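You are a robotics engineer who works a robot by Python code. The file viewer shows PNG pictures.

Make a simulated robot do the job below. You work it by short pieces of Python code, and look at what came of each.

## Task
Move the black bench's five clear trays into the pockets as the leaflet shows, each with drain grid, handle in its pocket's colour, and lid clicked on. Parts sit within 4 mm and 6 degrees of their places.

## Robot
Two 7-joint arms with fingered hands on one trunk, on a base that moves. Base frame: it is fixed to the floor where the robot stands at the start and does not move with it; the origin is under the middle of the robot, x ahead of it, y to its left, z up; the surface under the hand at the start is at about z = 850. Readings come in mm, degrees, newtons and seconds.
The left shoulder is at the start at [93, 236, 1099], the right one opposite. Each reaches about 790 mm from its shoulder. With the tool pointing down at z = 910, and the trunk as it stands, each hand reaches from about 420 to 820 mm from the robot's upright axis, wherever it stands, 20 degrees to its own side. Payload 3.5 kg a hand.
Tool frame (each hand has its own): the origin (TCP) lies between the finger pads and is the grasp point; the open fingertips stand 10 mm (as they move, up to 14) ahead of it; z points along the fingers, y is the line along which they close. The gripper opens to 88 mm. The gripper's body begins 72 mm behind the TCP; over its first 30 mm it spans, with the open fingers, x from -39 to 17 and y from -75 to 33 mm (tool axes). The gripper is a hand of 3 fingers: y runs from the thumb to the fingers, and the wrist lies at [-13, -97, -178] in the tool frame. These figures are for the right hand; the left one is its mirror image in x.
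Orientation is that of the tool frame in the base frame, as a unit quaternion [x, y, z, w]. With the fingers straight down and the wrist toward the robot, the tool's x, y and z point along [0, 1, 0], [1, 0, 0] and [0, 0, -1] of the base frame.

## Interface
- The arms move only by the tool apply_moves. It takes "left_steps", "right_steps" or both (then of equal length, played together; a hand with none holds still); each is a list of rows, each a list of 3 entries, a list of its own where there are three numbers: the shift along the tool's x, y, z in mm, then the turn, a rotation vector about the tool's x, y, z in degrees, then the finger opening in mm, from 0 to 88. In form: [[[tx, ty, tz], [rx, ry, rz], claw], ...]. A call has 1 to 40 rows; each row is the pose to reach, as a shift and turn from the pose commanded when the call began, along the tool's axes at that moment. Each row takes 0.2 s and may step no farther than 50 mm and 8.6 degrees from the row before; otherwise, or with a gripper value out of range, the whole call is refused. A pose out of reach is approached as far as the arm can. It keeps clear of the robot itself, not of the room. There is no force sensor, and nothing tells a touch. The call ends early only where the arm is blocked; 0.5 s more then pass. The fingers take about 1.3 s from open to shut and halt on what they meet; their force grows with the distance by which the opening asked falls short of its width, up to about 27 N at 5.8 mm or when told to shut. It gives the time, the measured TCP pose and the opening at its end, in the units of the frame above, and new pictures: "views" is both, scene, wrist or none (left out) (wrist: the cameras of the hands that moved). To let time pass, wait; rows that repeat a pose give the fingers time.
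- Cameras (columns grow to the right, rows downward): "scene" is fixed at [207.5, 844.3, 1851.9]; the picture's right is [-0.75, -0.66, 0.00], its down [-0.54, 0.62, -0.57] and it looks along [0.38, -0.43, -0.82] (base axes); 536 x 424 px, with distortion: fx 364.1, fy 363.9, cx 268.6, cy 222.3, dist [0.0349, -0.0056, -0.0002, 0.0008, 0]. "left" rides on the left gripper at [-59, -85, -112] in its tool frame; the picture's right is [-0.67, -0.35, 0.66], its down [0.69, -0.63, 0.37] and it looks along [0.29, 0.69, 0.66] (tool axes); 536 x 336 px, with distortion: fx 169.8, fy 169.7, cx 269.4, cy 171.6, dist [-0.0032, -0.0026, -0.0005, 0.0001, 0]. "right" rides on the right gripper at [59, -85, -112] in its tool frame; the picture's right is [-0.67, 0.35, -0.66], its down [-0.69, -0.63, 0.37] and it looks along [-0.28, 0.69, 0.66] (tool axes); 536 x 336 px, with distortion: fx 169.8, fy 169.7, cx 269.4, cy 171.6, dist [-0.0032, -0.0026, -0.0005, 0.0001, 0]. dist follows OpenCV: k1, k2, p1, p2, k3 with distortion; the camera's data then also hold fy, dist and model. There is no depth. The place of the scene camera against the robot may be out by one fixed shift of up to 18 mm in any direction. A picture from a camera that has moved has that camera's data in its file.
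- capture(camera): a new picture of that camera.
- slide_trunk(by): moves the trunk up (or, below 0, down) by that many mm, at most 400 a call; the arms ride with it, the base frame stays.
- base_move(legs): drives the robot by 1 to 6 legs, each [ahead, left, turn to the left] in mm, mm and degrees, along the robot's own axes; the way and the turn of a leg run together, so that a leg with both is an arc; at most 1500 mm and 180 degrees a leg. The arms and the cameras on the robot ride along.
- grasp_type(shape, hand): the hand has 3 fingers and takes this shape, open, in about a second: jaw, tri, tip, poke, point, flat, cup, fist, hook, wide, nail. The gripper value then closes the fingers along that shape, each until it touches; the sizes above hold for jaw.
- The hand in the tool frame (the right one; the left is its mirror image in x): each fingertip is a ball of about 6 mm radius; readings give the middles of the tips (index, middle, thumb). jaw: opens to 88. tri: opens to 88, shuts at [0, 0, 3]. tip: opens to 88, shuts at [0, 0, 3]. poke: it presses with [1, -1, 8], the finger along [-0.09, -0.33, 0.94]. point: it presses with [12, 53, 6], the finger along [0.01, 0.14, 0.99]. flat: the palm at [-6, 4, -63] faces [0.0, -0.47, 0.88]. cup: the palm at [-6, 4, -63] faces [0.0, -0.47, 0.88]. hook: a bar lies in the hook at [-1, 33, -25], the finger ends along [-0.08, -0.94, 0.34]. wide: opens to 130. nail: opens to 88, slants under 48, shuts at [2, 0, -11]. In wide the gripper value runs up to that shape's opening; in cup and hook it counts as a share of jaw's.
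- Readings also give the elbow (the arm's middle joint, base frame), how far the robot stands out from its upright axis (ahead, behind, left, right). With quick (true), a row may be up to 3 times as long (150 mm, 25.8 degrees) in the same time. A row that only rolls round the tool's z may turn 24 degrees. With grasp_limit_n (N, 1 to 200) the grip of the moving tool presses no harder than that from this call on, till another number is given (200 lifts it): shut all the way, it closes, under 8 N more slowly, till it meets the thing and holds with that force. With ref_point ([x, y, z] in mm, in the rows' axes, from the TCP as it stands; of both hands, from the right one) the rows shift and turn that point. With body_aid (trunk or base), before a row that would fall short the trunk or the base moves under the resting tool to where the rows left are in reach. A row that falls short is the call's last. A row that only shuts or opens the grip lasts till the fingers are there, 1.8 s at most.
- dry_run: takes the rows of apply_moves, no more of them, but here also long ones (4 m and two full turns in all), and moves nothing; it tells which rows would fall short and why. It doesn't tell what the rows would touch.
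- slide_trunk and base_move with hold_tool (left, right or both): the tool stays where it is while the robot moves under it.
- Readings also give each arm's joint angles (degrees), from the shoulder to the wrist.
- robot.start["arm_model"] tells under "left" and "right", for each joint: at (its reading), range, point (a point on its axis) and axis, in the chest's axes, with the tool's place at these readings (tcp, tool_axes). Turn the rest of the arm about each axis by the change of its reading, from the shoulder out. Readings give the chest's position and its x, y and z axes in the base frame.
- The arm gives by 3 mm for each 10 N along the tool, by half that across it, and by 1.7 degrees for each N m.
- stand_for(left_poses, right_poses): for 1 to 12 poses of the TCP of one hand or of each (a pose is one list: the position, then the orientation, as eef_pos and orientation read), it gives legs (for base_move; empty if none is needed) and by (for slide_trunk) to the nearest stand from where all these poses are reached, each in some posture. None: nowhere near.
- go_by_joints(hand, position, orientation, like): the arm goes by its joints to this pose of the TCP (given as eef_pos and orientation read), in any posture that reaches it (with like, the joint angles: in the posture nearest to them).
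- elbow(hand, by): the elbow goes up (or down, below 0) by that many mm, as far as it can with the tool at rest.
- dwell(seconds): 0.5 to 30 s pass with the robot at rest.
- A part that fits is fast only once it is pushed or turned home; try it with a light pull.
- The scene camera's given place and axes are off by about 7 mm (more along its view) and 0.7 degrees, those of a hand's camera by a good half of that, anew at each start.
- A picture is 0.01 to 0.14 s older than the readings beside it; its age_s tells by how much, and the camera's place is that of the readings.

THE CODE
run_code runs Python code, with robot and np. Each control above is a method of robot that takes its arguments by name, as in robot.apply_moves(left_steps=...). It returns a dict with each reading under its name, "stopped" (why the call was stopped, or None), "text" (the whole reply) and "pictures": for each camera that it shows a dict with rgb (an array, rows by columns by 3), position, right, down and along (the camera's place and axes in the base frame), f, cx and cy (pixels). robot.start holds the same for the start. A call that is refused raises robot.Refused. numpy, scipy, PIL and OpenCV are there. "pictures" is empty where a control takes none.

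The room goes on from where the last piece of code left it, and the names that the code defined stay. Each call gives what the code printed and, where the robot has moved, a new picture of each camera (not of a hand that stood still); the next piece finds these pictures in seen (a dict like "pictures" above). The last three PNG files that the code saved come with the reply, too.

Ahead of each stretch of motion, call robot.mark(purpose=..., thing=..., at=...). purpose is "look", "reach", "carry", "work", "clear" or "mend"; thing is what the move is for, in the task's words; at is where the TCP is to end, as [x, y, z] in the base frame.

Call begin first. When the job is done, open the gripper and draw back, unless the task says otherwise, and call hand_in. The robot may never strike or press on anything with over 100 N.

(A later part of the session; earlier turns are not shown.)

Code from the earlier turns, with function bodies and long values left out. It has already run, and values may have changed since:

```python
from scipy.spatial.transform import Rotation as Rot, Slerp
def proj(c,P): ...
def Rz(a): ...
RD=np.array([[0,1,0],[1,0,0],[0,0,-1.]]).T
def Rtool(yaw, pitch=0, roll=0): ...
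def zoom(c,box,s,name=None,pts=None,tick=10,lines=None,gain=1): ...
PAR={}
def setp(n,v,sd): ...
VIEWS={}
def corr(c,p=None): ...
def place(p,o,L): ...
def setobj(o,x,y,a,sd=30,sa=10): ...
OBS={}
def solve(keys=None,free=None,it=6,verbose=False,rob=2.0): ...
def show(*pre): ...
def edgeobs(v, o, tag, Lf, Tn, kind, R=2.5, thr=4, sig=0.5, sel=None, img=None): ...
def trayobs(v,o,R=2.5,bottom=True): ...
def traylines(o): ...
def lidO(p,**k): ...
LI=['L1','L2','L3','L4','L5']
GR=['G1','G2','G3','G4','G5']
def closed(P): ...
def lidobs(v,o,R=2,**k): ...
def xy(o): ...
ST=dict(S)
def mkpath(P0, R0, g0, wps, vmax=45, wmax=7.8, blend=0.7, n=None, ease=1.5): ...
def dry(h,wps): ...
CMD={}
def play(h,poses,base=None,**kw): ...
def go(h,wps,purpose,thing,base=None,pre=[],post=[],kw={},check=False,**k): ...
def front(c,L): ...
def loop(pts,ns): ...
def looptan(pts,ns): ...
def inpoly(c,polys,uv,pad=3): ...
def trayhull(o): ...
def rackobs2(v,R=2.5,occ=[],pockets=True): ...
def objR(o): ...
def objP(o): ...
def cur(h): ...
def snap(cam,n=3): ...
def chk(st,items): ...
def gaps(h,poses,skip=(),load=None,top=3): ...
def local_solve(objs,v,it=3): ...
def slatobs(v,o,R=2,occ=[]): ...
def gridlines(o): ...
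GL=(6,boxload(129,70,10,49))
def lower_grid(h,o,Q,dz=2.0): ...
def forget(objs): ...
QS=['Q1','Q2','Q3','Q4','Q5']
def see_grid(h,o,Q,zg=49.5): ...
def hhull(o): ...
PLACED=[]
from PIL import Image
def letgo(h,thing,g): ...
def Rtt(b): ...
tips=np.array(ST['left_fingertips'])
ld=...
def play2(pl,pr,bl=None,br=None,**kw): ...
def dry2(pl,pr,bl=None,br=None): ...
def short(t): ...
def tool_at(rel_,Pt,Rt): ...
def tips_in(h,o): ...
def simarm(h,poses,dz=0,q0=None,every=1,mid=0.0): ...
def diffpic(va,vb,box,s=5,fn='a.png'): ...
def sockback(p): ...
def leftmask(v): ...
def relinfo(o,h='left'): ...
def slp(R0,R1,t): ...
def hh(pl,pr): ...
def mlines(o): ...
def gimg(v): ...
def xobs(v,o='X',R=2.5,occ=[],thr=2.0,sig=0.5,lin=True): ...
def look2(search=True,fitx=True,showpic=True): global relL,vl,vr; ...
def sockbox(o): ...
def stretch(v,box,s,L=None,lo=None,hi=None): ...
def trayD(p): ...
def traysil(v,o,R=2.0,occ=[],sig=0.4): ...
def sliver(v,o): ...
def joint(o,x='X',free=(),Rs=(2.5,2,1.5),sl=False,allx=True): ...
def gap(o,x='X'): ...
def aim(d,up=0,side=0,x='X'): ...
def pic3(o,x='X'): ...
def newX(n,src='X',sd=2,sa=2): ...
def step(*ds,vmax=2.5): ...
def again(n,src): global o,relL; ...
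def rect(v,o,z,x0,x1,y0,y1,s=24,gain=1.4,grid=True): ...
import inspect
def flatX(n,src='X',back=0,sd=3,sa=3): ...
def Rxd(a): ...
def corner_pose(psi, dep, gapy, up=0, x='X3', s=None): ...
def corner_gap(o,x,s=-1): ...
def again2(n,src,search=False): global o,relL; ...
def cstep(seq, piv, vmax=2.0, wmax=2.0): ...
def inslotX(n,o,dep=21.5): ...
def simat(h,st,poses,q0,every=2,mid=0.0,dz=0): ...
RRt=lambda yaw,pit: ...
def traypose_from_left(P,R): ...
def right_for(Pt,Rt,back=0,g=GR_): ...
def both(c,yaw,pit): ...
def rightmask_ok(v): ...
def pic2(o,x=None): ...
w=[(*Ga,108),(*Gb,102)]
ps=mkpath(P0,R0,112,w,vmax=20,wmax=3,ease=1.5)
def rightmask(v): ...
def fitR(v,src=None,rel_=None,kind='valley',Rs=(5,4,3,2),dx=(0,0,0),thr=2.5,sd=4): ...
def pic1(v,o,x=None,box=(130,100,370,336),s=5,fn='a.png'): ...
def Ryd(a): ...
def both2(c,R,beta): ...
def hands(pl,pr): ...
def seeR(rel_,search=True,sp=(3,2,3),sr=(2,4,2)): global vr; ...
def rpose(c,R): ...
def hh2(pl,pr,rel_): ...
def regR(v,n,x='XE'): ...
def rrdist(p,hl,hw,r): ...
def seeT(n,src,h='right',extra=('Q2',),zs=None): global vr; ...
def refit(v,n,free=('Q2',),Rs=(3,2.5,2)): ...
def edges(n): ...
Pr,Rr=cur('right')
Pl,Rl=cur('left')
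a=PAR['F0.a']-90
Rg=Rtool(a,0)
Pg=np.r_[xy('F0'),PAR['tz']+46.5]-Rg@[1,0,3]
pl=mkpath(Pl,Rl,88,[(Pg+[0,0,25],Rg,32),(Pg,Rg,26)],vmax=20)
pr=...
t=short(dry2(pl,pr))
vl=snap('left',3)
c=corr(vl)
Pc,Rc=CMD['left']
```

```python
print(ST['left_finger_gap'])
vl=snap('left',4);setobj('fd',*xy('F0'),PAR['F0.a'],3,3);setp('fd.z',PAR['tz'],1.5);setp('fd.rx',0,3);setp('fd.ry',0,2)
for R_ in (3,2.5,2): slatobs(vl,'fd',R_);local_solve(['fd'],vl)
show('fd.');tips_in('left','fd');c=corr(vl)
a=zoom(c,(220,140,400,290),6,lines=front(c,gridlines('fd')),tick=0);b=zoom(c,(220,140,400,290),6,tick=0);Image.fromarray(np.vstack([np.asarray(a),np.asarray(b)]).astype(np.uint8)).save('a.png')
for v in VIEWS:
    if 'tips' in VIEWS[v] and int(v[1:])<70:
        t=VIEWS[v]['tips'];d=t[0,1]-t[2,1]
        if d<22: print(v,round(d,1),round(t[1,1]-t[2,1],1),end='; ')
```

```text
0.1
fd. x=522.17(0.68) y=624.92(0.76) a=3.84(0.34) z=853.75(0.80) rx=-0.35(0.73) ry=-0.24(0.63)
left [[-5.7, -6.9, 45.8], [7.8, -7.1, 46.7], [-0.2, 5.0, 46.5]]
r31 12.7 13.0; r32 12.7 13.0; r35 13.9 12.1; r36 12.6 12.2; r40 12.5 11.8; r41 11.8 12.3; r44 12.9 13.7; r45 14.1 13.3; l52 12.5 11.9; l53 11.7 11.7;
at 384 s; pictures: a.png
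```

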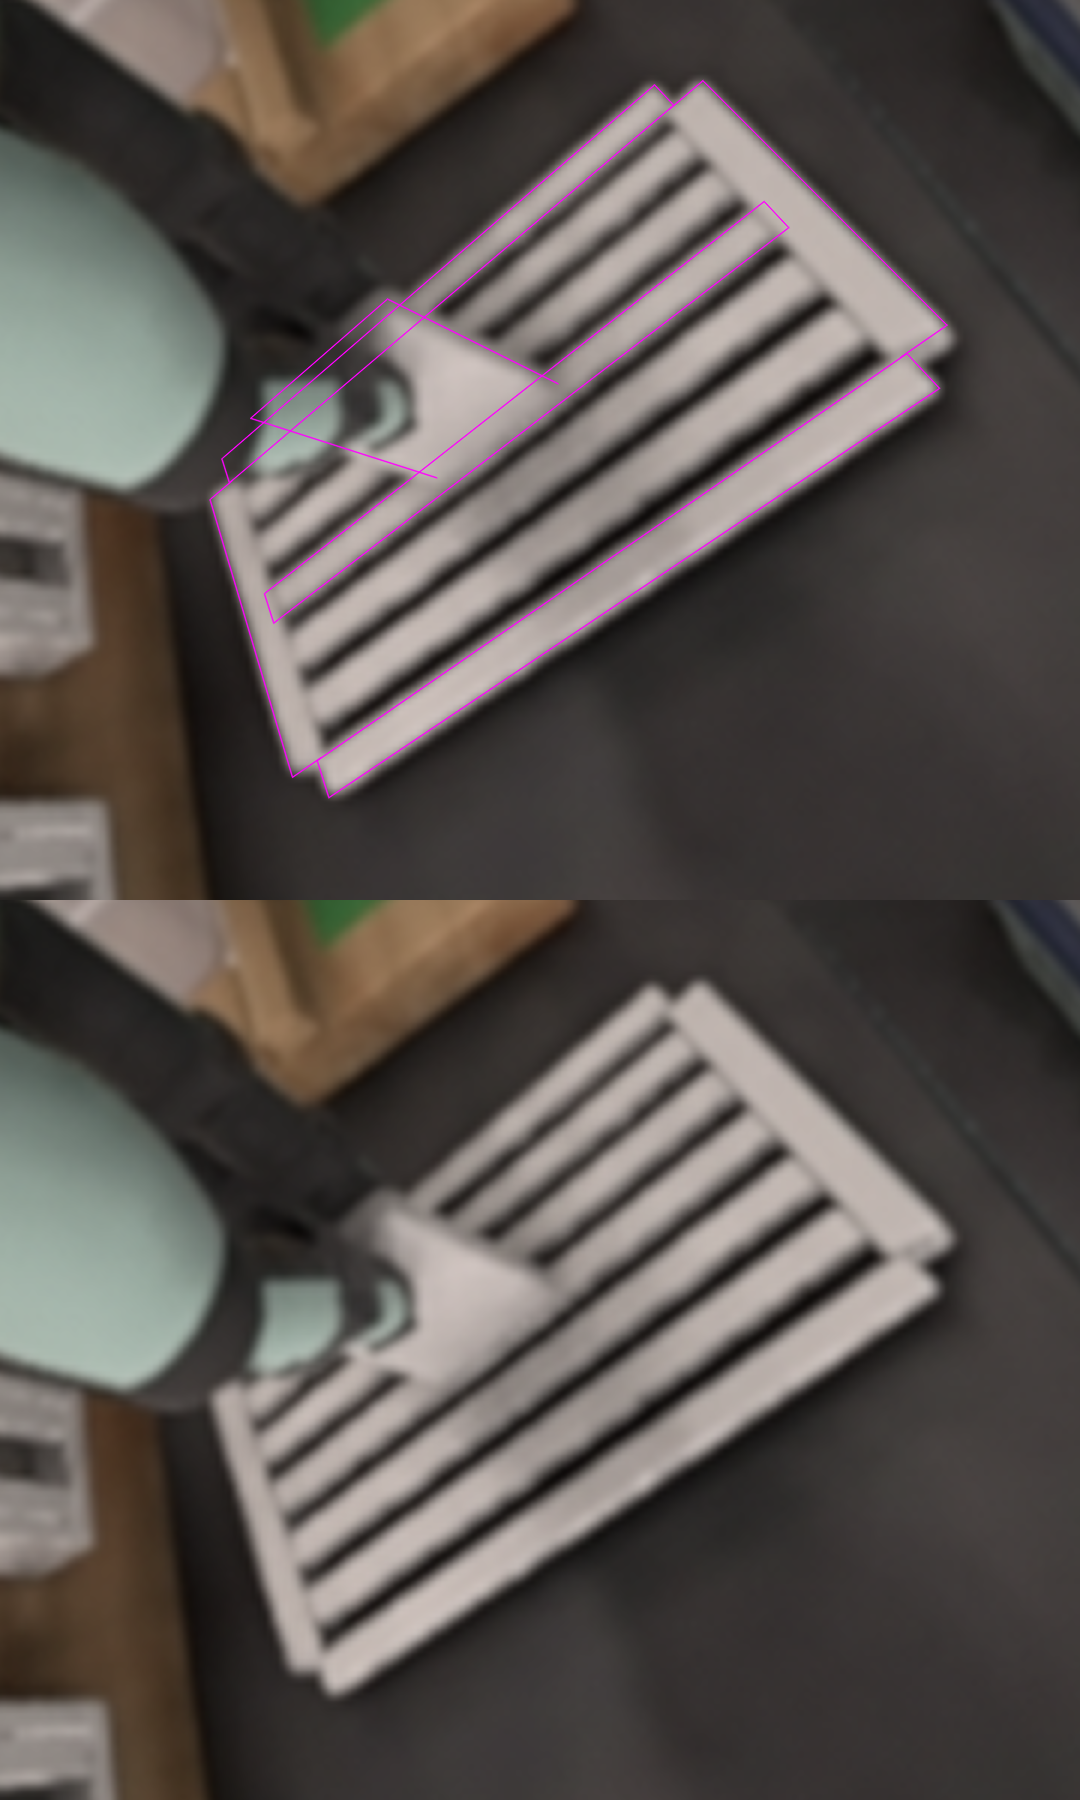

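```python
Pc,Rc=cur('left');GR.remove('F0')
Mg=RD.T@Rz(90)@Rot.from_euler('x',5.5,degrees=True).as_matrix();relG=(np.array([1,-5,48.5]),Mg)
Th=tool_at(relG,objP('Q1')+[0,0,69.3+13],Rz(PAR['Q1.a']+2))
w=[(Pc+[0,0,50],Rc,0),(np.r_[Pc[:2]+[10,-25],1020],slp(Rc,Th[1],0.3),0),(Th[0]+[-5,10,16],Th[1],0),(*Th,0)]
GL=np.array([[x,y,0.] for x in (-65,0,65) for y in (-35,0,35)]);ld=(6,np.c_[relG[0]+GL@Mg.T,np.full(9,2.)])
ps=mkpath(Pc,Rc,0,w,vmax=32,blend=0.9,ease=2);t=dry('left',ps);g=gaps('left',ps[2:],load=ld);print(len(ps),t,g)
assert 'every row' in t and g[0][1][0]>6
go('left',w,'carry','drain grid',vmax=32,blend=0.9,ease=2)
vl=see_grid('left','fc','Q1')
```

```text
11 every row is in reach [('holder', (np.float64(-2.0), 0, 24)), ('Q1', (np.float64(10.3), 8, 18)), ('Q1s', (np.float64(16.7), 8, 19))]
Traceback (most recent call last):
  File "code241", line 7, in <module>
    assert 'every row' in t and g[0][1][0]>6
           ^^^^^^^^^^^^^^^^^^^^^^^^^^^^^^^^^
AssertionError
at 384 s; pictures: scene
```

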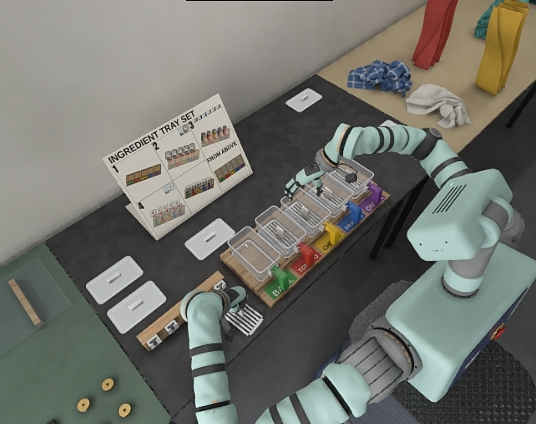

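```python
w=[(Pc+[-2,0,50],Rc,0),(np.r_[Pc[:2]+[0,-25],1022],slp(Rc,Th[1],0.3),0),(Th[0]+[-5,10,18],Th[1],0),(*Th,0)]
ps=mkpath(Pc,Rc,0,w,vmax=32,blend=0.9,ease=2);t=dry('left',ps);g=gaps('left',ps[2:],load=ld,skip=('holder',));print(len(ps),t,g)
assert 'every row' in t and g[0][1][0]>6
go('left',w,'carry','drain grid',vmax=32,blend=0.9,ease=2)
vl=see_grid('left','fc','Q1')
```

```text
11 every row is in reach [('Q1', (np.float64(10.3), 8, 18)), ('Q1s', (np.float64(16.7), 8, 19)), ('J1', (np.float64(17.5), 8, 19))]
left pos [ 603.2  472.1 1001.8] yaw -92.6 z-axis [-0.01  -0.094 -0.996] gap 0.1 q [67, 63, -27, 97, 140, -100, -8] stopped None t 386.7
fc. x=603.89(0.22) y=471.56(0.58) a=-6.90(0.35) z=953.69(0.80) rx=-2.57(0.76) ry=0.93(0.61)
Q1. x=603.23(0.99) y=473.86(2.14) a=-4.23(2.83) z=871.15(0.25)
l204. t0=0.80(0.32) r0=0.06(0.05) t1=-0.59(0.28) r1=-0.06(0.06) t2=0.21(0.20) r2=-0.10(0.07)
at 387 s; pictures: scene, left, a.png
```

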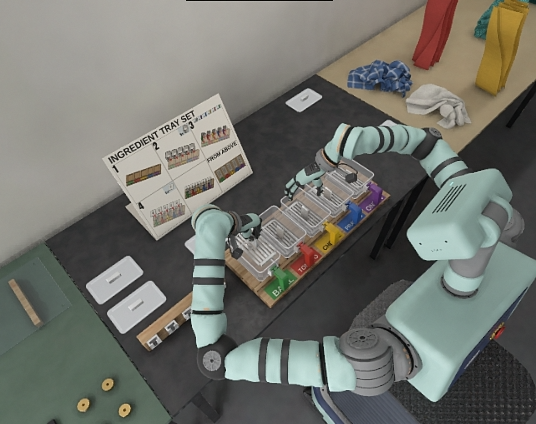

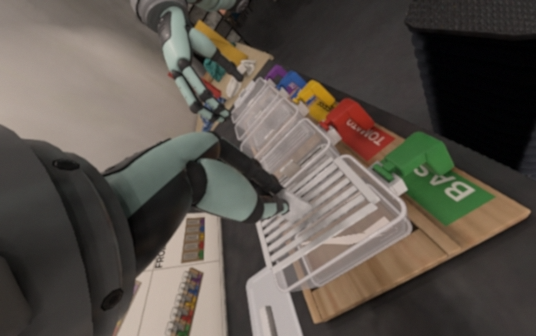

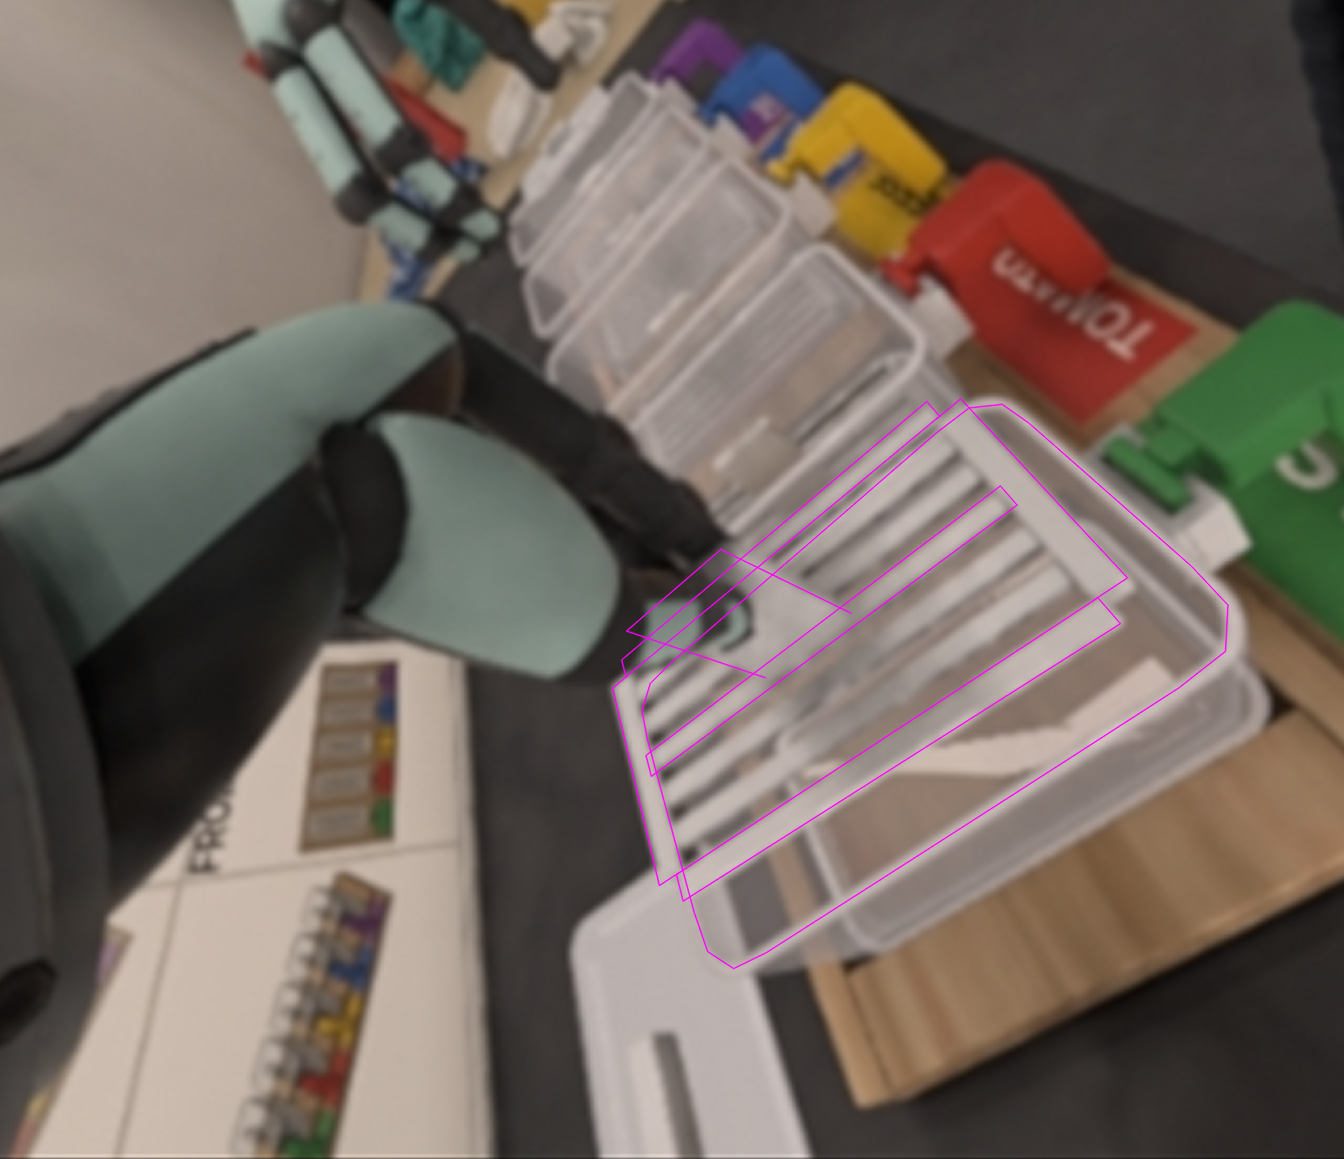

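```python
vl=lower_grid('left','fc','Q1')
```

```text
left pos [600.2 473.9 924.9] yaw -89.9 z-axis [ 0.02  -0.056 -0.998] gap 0.1 q [56, 59, -27, 101, 127, -93, -11] stopped None t 388.4
fcb. x=602.69(0.28) y=472.44(0.63) a=-3.28(0.42) z=875.08(0.91) rx=-0.70(0.82) ry=1.07(0.74)
Q1. x=603.23(0.99) y=473.86(2.14) a=-4.23(2.83) z=871.15(0.25)
at 388 s; pictures: scene, left, b.png
```

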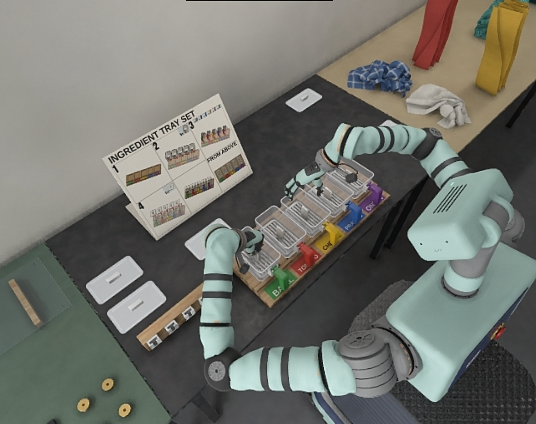

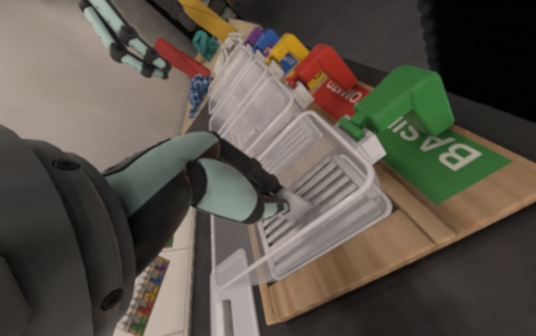

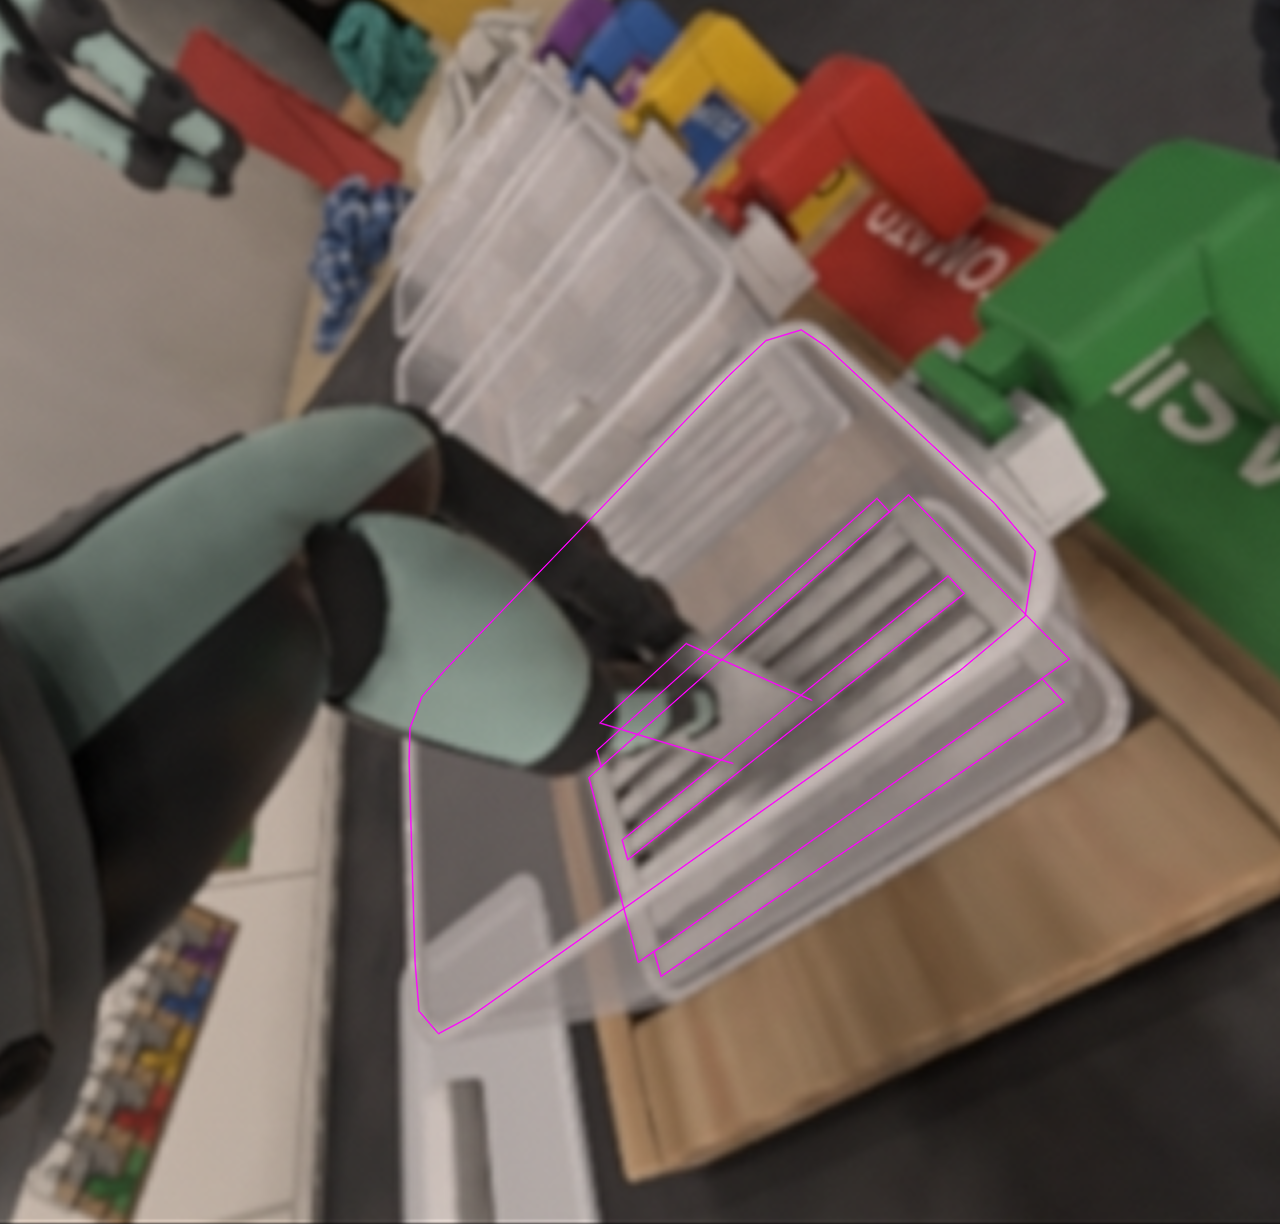

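```python
letgo('left','drain grid',22)
def seeF(v,i=1):
    g=f'F{i}';Q=f'Q{i}'
    for k in [k for k in OBS if k[1]==g]: OBS.pop(k)
    setobj(g,*xy(Q),PAR[Q+'.a'],3,3);setp(g+'.z',873.2,2);setp(g+'.rx',0,2);setp(g+'.ry',0,2)
    for R_ in (3,2.5,2):
        rackobs2(v,2,[trayhull(t) for t in QS]+sum([hhull(h_) for h_ in PLACED],[]),pockets=False);slatobs(v,g,R_);trayobs(v,Q,2.5);local_solve([g,Q],v)
    show(g+'.',Q+'.',v+'.');c=corr(v);zoom(c,(110,60,430,336),4,'a.png',lines=front(c,gridlines(g)+traylines(Q)[:2]),tick=0)
vl=snap('left',4);seeF(vl);print([[round(PAR[f'F{i}.'+k],1) for k in ('z','rx','ry')] for i in range(2,6)])
```

```text
left pos [600.7 472.5 920. ] yaw -90.0 z-axis [ 0.012 -0.054 -0.998] gap 22.7 q [56, 59, -27, 101, 126, -93, -11] stopped None t 390.1
[[-7.0, 17.1, 4.5], [8.7, 16.7, 3.3], [0.2, -18.0, 2.4]]
F1. x=603.59(0.29) y=474.95(0.58) a=-5.23(0.47) z=872.52(1.02) rx=-2.50(1.13) ry=-1.00(1.00)
Q1. x=603.30(0.08) y=474.06(0.09) a=-4.54(0.09) z=871.26(0.13)
l206. t0=0.66(0.25) r0=0.14(0.08) t1=-0.02(0.22) r1=0.19(0.08) t2=-0.52(0.17) r2=0.12(0.06)
[[np.float64(875.6), np.float64(-0.2), np.float64(0.4)], [np.float64(875.3), np.float64(-0.4), np.float64(0.4)], [np.float64(875.1), np.float64(-0.3), np.float64(0.4)], [np.float64(875.1), np.float64(-0.5), np.float64(0.5)]]
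at 390 s; pictures: scene, left, a.png
```

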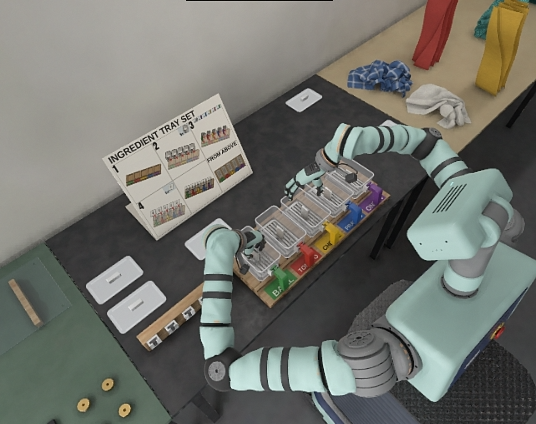

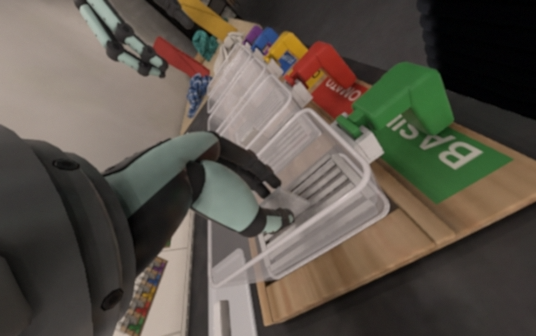

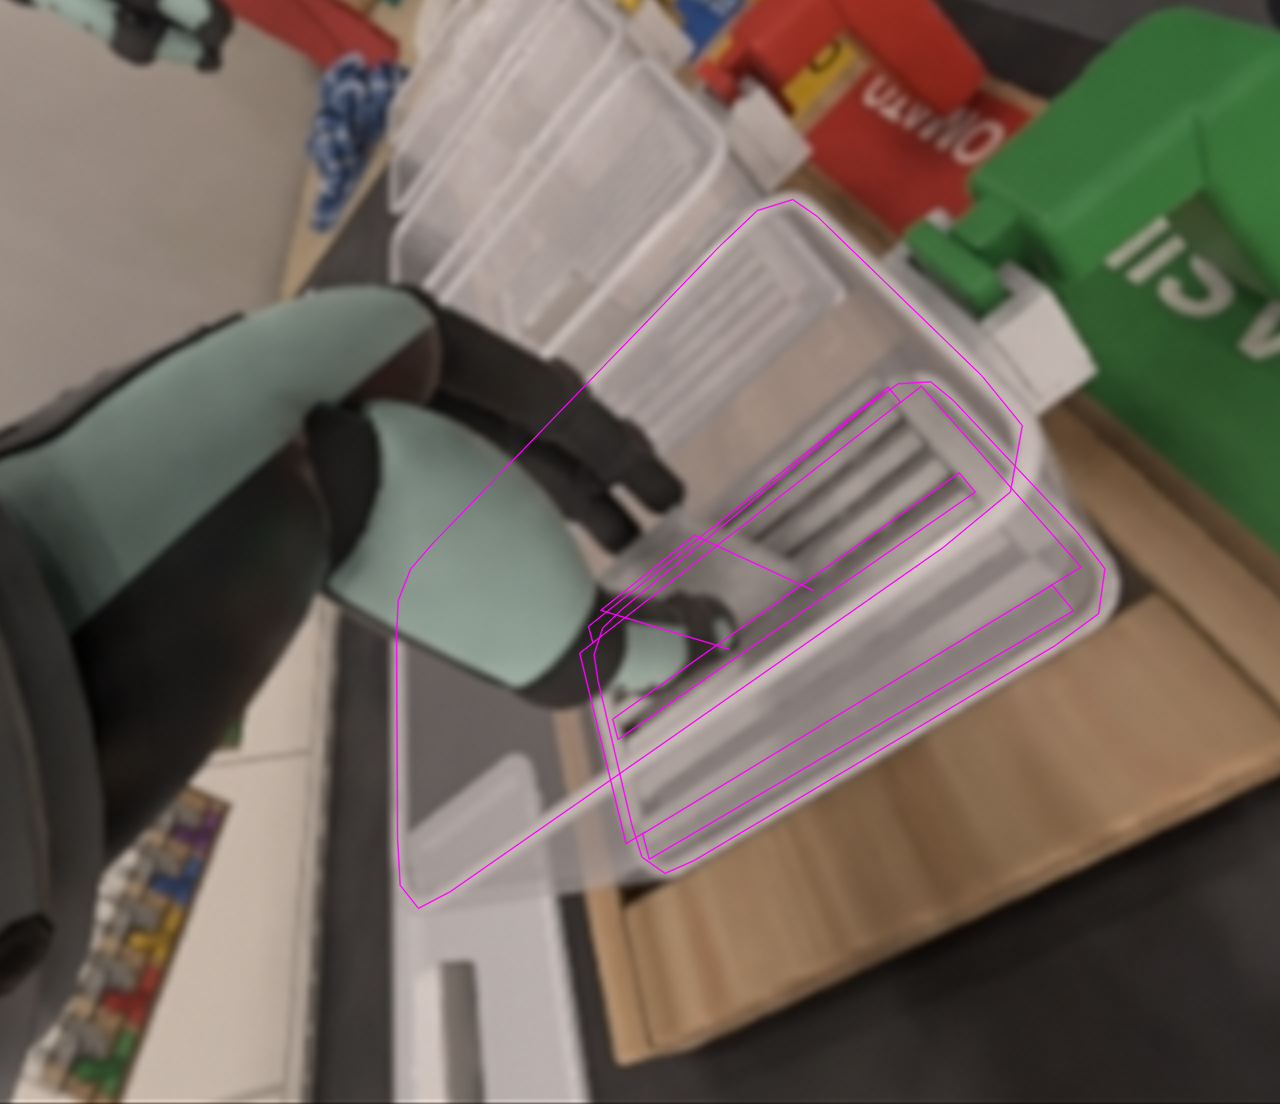

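```python
Pc,Rc=CMD['left']
go('left',[(Pc+[0,0,45],Rc,22),(Pc+[8,22,105],Rtool(-80),22)],'clear','drain grid',base=CMD['left'],vmax=32,blend=0.5,ease=1.5)
src=inspect.getsource(seeF).replace('873.2,2','875.2,1.0');exec(src)
vl=snap('left',4);seeF(vl);GR.append('F1')
```

```text
left pos [ 608.9  495.8 1025.9] yaw -79.9 z-axis [-0.003 -0.006 -1.   ] gap 22.9 q [70, 69, -29, 99, 136, -99, 5] stopped None t 391.6
F1. x=603.70(0.31) y=472.13(0.40) a=-3.69(0.37) z=875.20(0.84) rx=1.08(0.87) ry=0.00(0.89)
Q1. x=603.33(0.06) y=474.00(0.07) a=-4.55(0.07) z=871.20(0.11)
l207. t0=0.04(0.41) r0=0.17(0.08) t1=-0.06(0.37) r1=0.02(0.08) t2=-1.33(0.30) r2=0.10(0.08)
at 392 s; pictures: scene, left, a.png
```

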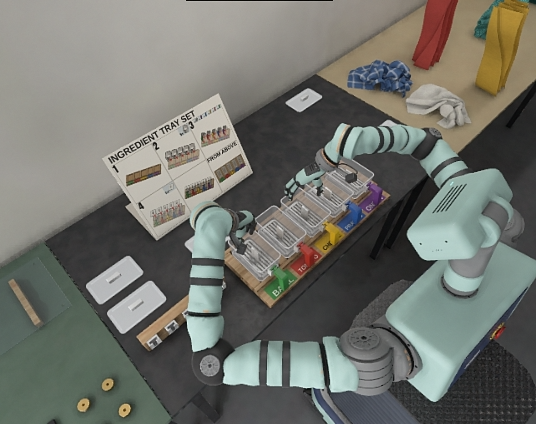

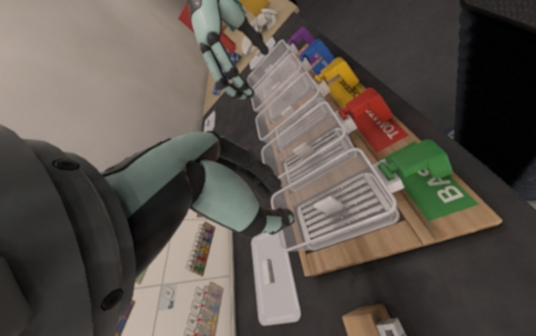

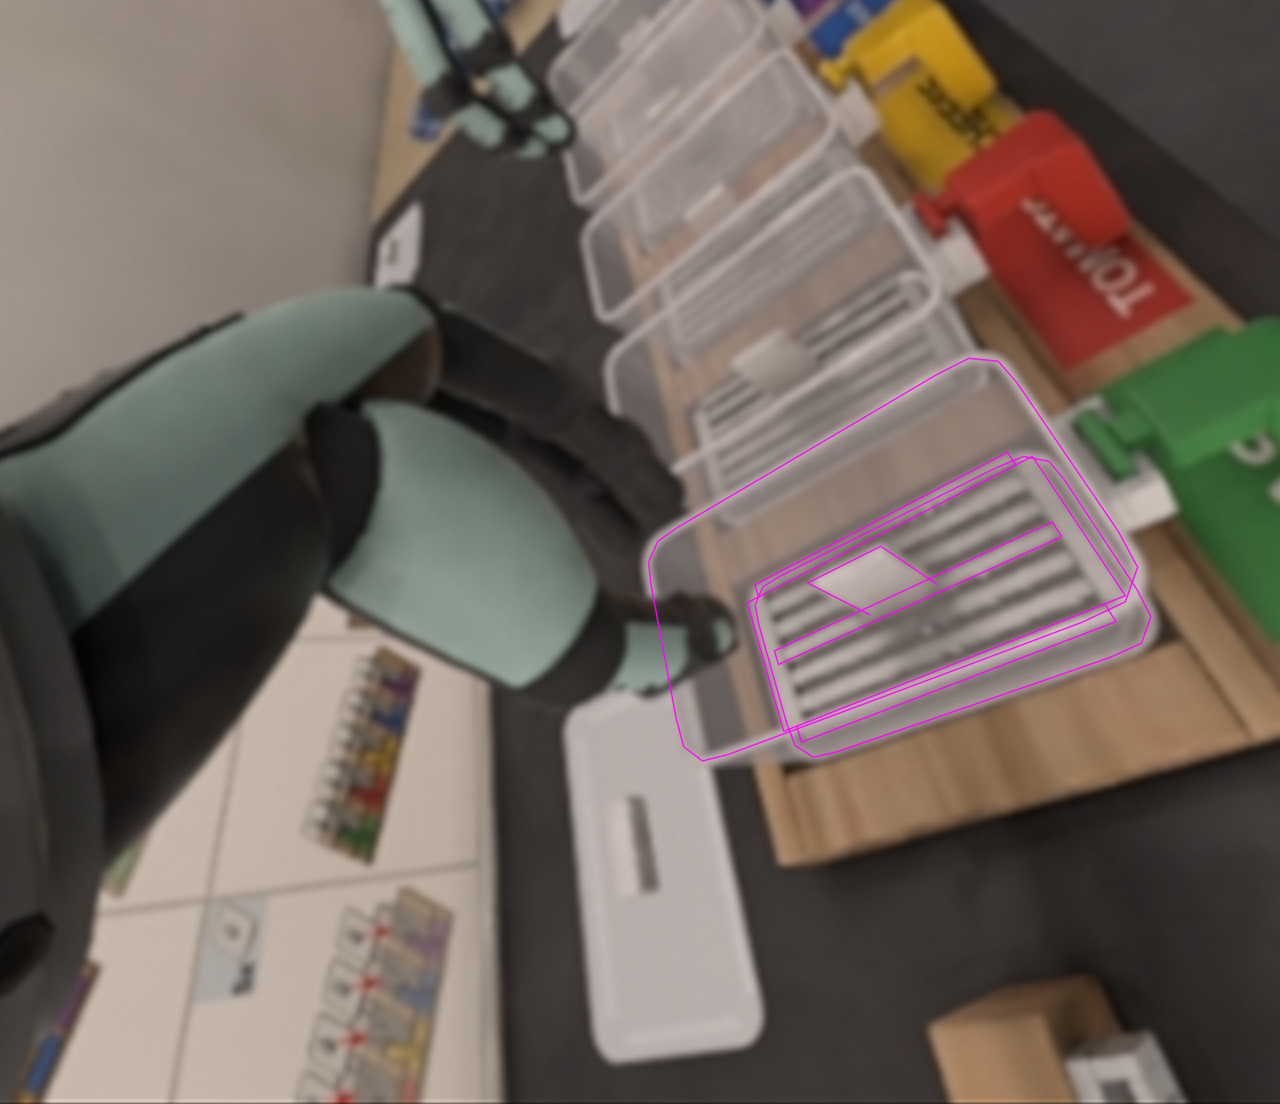

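```python
for o_ in LI: show(o_+'.')
show('D.')
out=[]
for v in ('l207','r200','l127','l133','r183','r191'):
    c=corr(v);u=proj(c,place(PAR,'L3',[0,0,10])).astype(int);r=55
    x0=int(np.clip(u[0]-r,0,536-2*r));y0=int(np.clip(u[1]-r,0,336-2*r));out.append(stretch(v,(x0,y0,x0+2*r,y0+2*r),5))
Image.fromarray(np.vstack([np.hstack(out[:3]),np.hstack(out[3:])])).save('a.png')
```

```text
L1. x=879.59(0.67) y=793.13(0.59) a=85.53(0.62)
L2. x=760.55(0.61) y=801.44(0.57) a=85.21(0.57)
L3. x=770.01(0.15) y=506.10(0.18) a=85.56(0.20)
L4. x=981.39(0.75) y=-245.39(0.70) a=85.50(0.76)
L5. x=573.10(0.34) y=-320.77(0.41) a=-4.44(0.23)
D. l=150.02(0.30) w=90.59(0.26) r=13.73(0.61) h=5.86(0.38)
at 392 s; pictures: a.png
```

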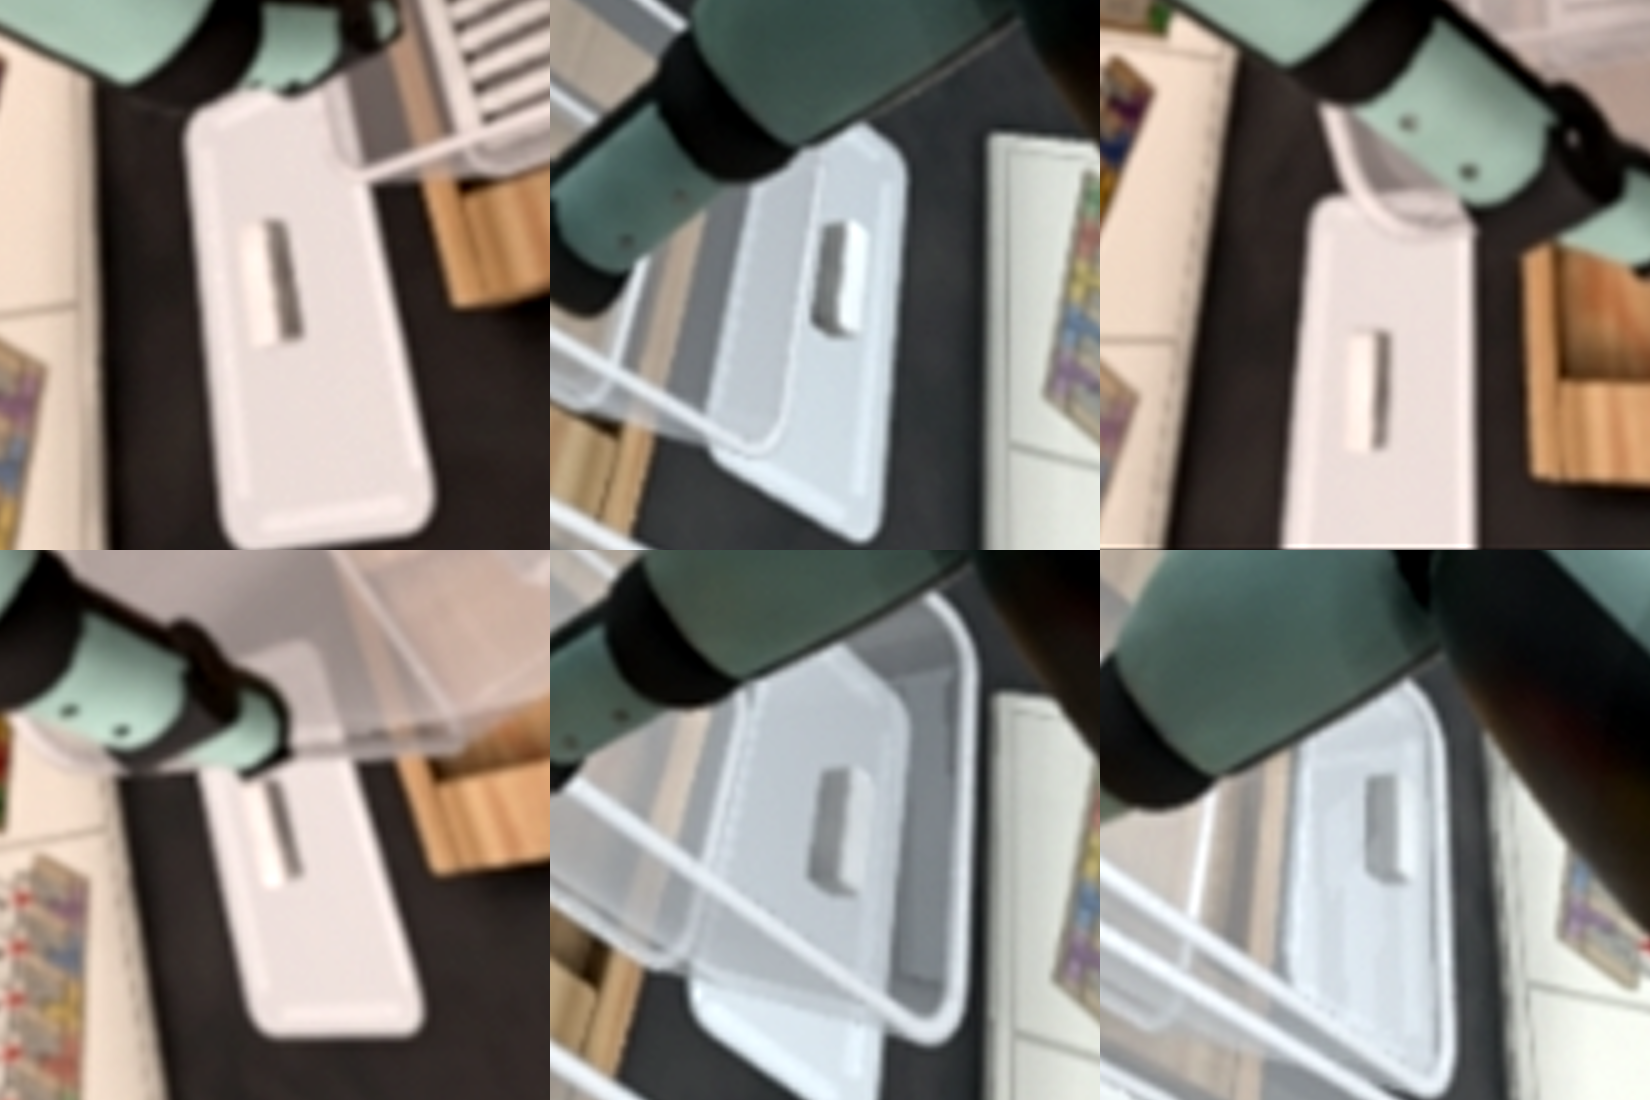

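```python
setp('KN.l',40,6);setp('KN.w',13,4);setp('KN.z0',8,4);setp('KN.z1',22,5)
def kface(p,s=1): 
    l,w,z0,z1=p['KN.l']/2,s*p['KN.w']/2,p['KN.z0'],p['KN.z1'];return [np.array(q) for q in ([-l,w,z0],[l,w,z0],[l,w,z1],[-l,w,z1])]
def knoblines(o):
    l,w,z0,z1=PAR['KN.l']/2,PAR['KN.w']/2,PAR['KN.z0'],PAR['KN.z1'];L=[closed(place(PAR,o,[[-l,-w,z],[l,-w,z],[l,w,z],[-l,w,z]])) for z in (z0,z1)]
    return L+[place(PAR,o,[[x,y,z0],[x,y,z1]]) for x in (-l,l) for y in (-w,w)]
def lidlines(o): return [closed(place(PAR,o,lidO(PAR)))]+knoblines(o)
def knobobs(v,o,R=2,thr=3):
    c=corr(v);s=1 if (objR(o).T@(c['position']-objP(o)))[1]>0 else -1;ns=(6,2,6,2)
    Lf=lambda p:loop(kface(p,s),ns);Tn=looptan(kface(PAR,s),ns)
    u=proj(c,place(PAR,o,np.array(kface(PAR,s))));ar=np.sum(u[:,0]*np.roll(u[:,1],-1)-u[:,1]*np.roll(u[:,0],-1))
    return edgeobs(v,o,'knob',Lf,Tn if ar<0 else -Tn,'up',R,thr=thr,sig=0.5)
KV=('l207','r200','l127','l133','r183','r191')
for R_ in (4,3,2,1.5):
    for v in KV:
        knobobs(v,'L3',R_)
        if v in ('l207','l127','l133','r200'): lidobs(v,'L3',2,sel=~inpoly(corr(v),[trayhull('Q1')] if v in('l207','r200') else [],proj(corr(v),place(PAR,'L3',lidO(PAR)))))
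    solve(keys=[k for k in OBS if k[1]=='L3' or (k[0] in KV and k[1] in ('rack','tool'))],free=lambda n:n.split('.')[0] in ('KN','L3')+KV,it=3)
show('KN.','L3.');print({k[0]+k[2]:(len(OBS[k](PAR)),round(float(np.median(np.abs(OBS[k](PAR)))),2)) for k in OBS if k[1]=='L3'})
out=[]
for v in KV:
    c=corr(v);u=proj(c,place(PAR,'L3',[0,0,10])).astype(int);r=27
    x0=int(np.clip(u[0]-r,0,536-2*r));y0=int(np.clip(u[1]-r,0,336-2*r));out.append(stretch(v,(x0,y0,x0+2*r,y0+2*r),10,lidlines('L3')))
Image.fromarray(np.vstack([np.hstack(out[:3]),np.hstack(out[3:])])).save('a.png')
```

```text
KN. l=38.90(0.45) w=12.22(1.19) z0=7.76(0.70) z1=20.89(0.67)
L3. x=769.97(0.13) y=506.05(0.16) a=85.68(0.16)
{'s0out': (40, 0.16), 'l8out': (31, 0.33), 'l15out': (40, 0.35), 'l51out': (25, 0.73), 'l207knob': (16, 0.39), 'l207out': (31, 0.29), 'r200knob': (14, 0.21), 'r200out': (20, 0.12), 'l127knob': (16, 0.36), 'l127out': (24, 0.24), 'l133knob': (14, 0.34), 'l133out': (30, 0.23), 'r183knob': (15, 0.29), 'r191knob': (15, 0.44)}
at 392 s; pictures: a.png
```

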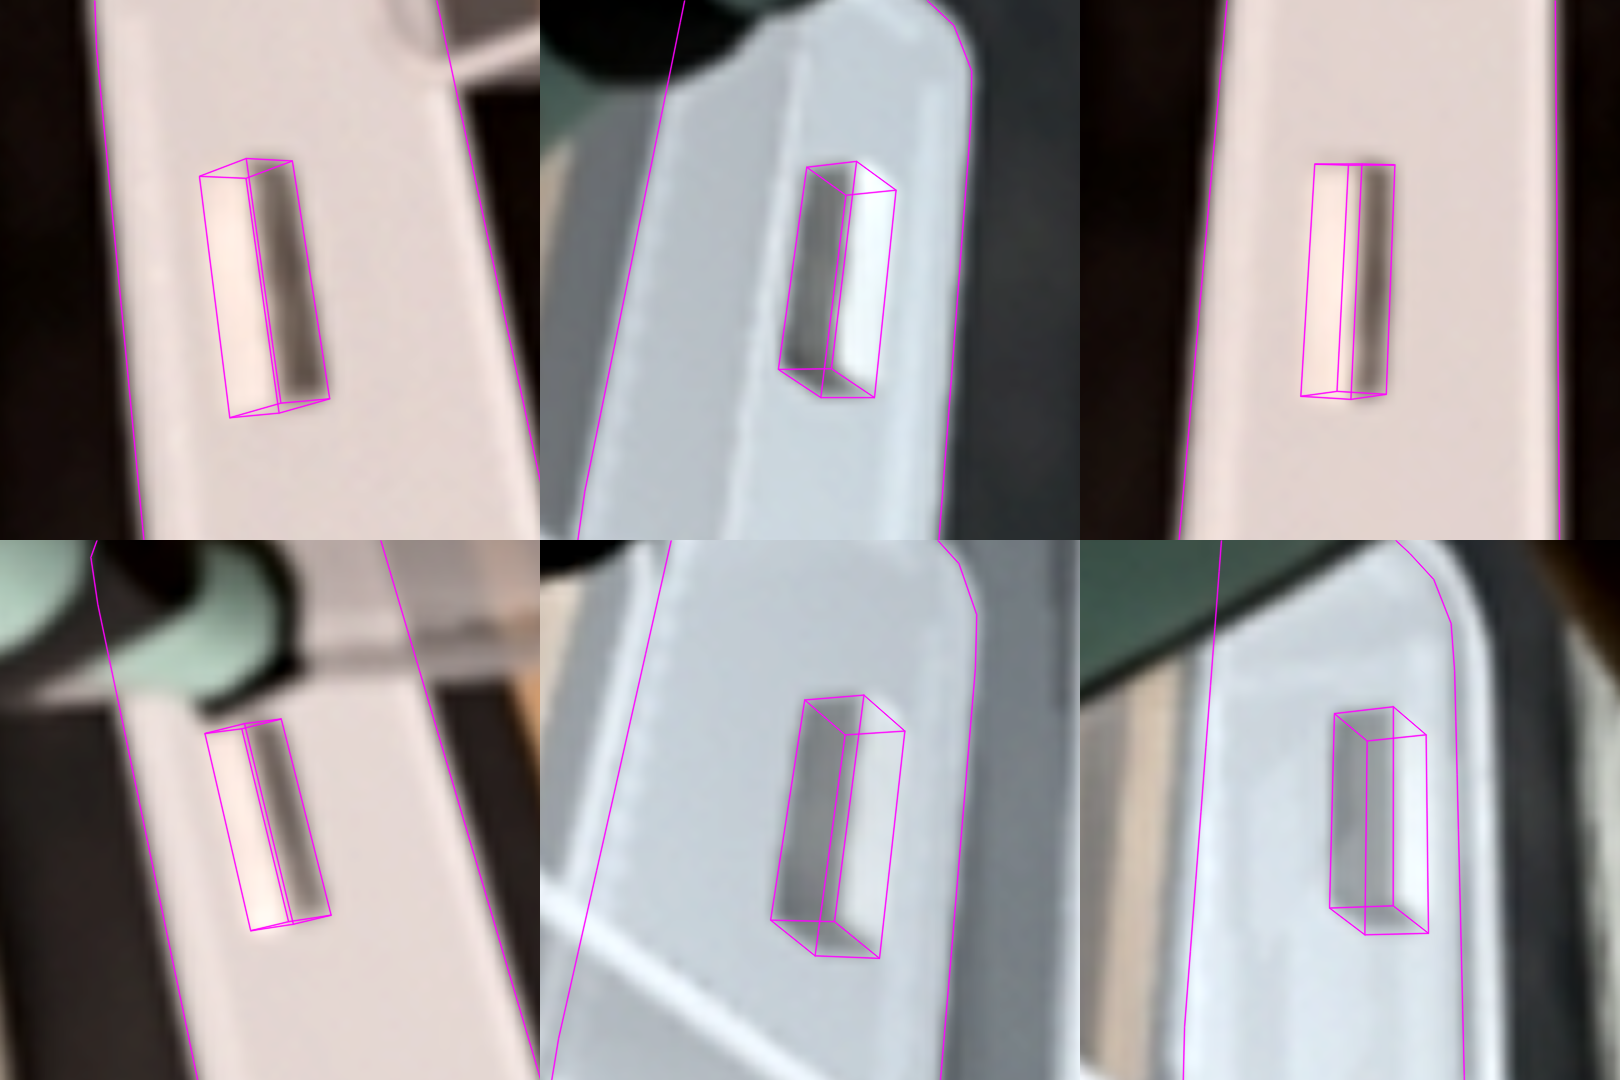

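```python
def lid_grip_pose(h,o,yaw,up=0,zt=15.2):
    a=PAR[o+'.a']+90;a+=180*np.round((yaw-a)/180);Rg=Rtool(a);sx=1 if h=='right' else -1
    return np.r_[xy(o),PAR['tz']+zt+up]-Rg@[-sx*1.0,0,3],Rg
Pl,Rl=cur('left');Pr,Rr=cur('right');Pg,Rg=lid_grip_pose('left','L3',-4,50)
pl=mkpath(Pl,Rl,22,[(np.array([720,505,1005.]),slp(Rl,Rg,0.7),30),(Pg,Rg,36)],vmax=35,blend=1.2,ease=2)
pr=mkpath(Pr,Rr,70,[(np.array([535,-10,1020.]),Rtool(15),60)],vmax=35,ease=2,n=len(pl));print(len(pl),len(pr),short(dry2(pl,pr)));print(gaps('left',pl),gaps('right',pr))
q=simarm('left',pl,every=3,mid=0.03);simarm('right',pr,every=3,mid=0.03)
G0=lid_grip_pose('left','L3',-4);print(gaps('left',[(*G0,30)],top=5));simarm('left',[(*G0,30)],q0=q,mid=0.03)
SL=np.array([115,470,-8.]);chk(SL,[('left','L1',[880,793,871],-4),('left','L2',[760,801,871],-4),('left','Q2',[595,363,955],-94),('left','Q3',[587,254,955],-94),('left','Q3u',[587,254,1000],-94)])
```

```text
12 12 every row is in reach
[('L3k', (np.float64(39.8), 11, 4)), ('Q1', (np.float64(42.9), 8, 8)), ('L3', (np.float64(51.7), 11, 0))] [('Q5', (np.float64(70.2), 11, 0)), ('Q4', (np.float64(76.3), 7, 0)), ('J5', (np.float64(76.8), 9, 8))]
0 [613, 496, 1025] e0 [71, 69, -31, 98, 134, -97, 5] elbow [419, 778, 1084] wrist [605, 594, 1203]
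3 [657, 499, 1017] e0 [74, 69, -36, 96, 120, -88, 19] elbow [422, 775, 1092] wrist [615, 589, 1194]
6 [704, 504, 1008] e0 [79, 67, -44, 92, 104, -85, 40] elbow [434, 760, 1101] wrist [631, 570, 1186]
9 [753, 505, 949] e0 [79, 60, -52, 85, 86, -83, 63] elbow [453, 731, 1082] wrist [661, 538, 1127]
11 [770, 505, 922] e0 [79, 56, -54, 81, 80, -83, 70] elbow [460, 715, 1068] wrist [674, 525, 1099]
0 [570, 283, 1039] e0 [94, 46, -51, 102, 110, -88, 44] elbow [389, -36, 1119] wrist [517, 201, 1217]
3 [560, 201, 1034] e0 [90, 61, -51, 110, 110, -85, 47] elbow [340, -99, 1127] wrist [494, 129, 1212]
6 [550, 110, 1028] e0 [84, 76, -49, 115, 111, -81, 47] elbow [276, -147, 1137] wrist [471, 52, 1206]
9 [539, 20, 1022] e0 [76, 89, -46, 114, 112, -75, 43] elbow [211, -173, 1149] wrist [451, -23, 1200]
11 [535, -10, 1020] e0 [72, 93, -45, 113, 112, -74, 41] elbow [192, -178, 1153] wrist [445, -47, 1198]
[('L3', (np.float64(1.7), 0, 0)), ('L3k', (np.float64(9.5), 0, 4)), ('bench', (np.float64(9.7), 0, 0)), ('Q1', (np.float64(18.7), 0, 17)), ('Q2', (np.float64(43.4), 0, 17))]
0 [770, 505, 872] e0 [74, 54, -54, 79, 74, -78, 69] elbow [457, 713, 1042] wrist [674, 525, 1049]
stand [115. 470.  -8.] clear 102
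    left L1 m47 ([90, 62, -91, 49, 112, -46, 23], [504, 839, 1108])
    left L2 m52 ([42, 70, -20, 92, 80, -78, 49], [403, 933, 1010])
    left Q2 m49 ([79, 31, -43, 95, 111, -94, 14], [533, 711, 1021])
    left Q3 m46 ([102, 23, -70, 76, 118, -67, 4], [538, 628, 1116])
    left Q3u m45 ([103, 22, -62, 74, 119, -77, 8], [537, 623, 1123])
at 392 s; pictures: scene
```

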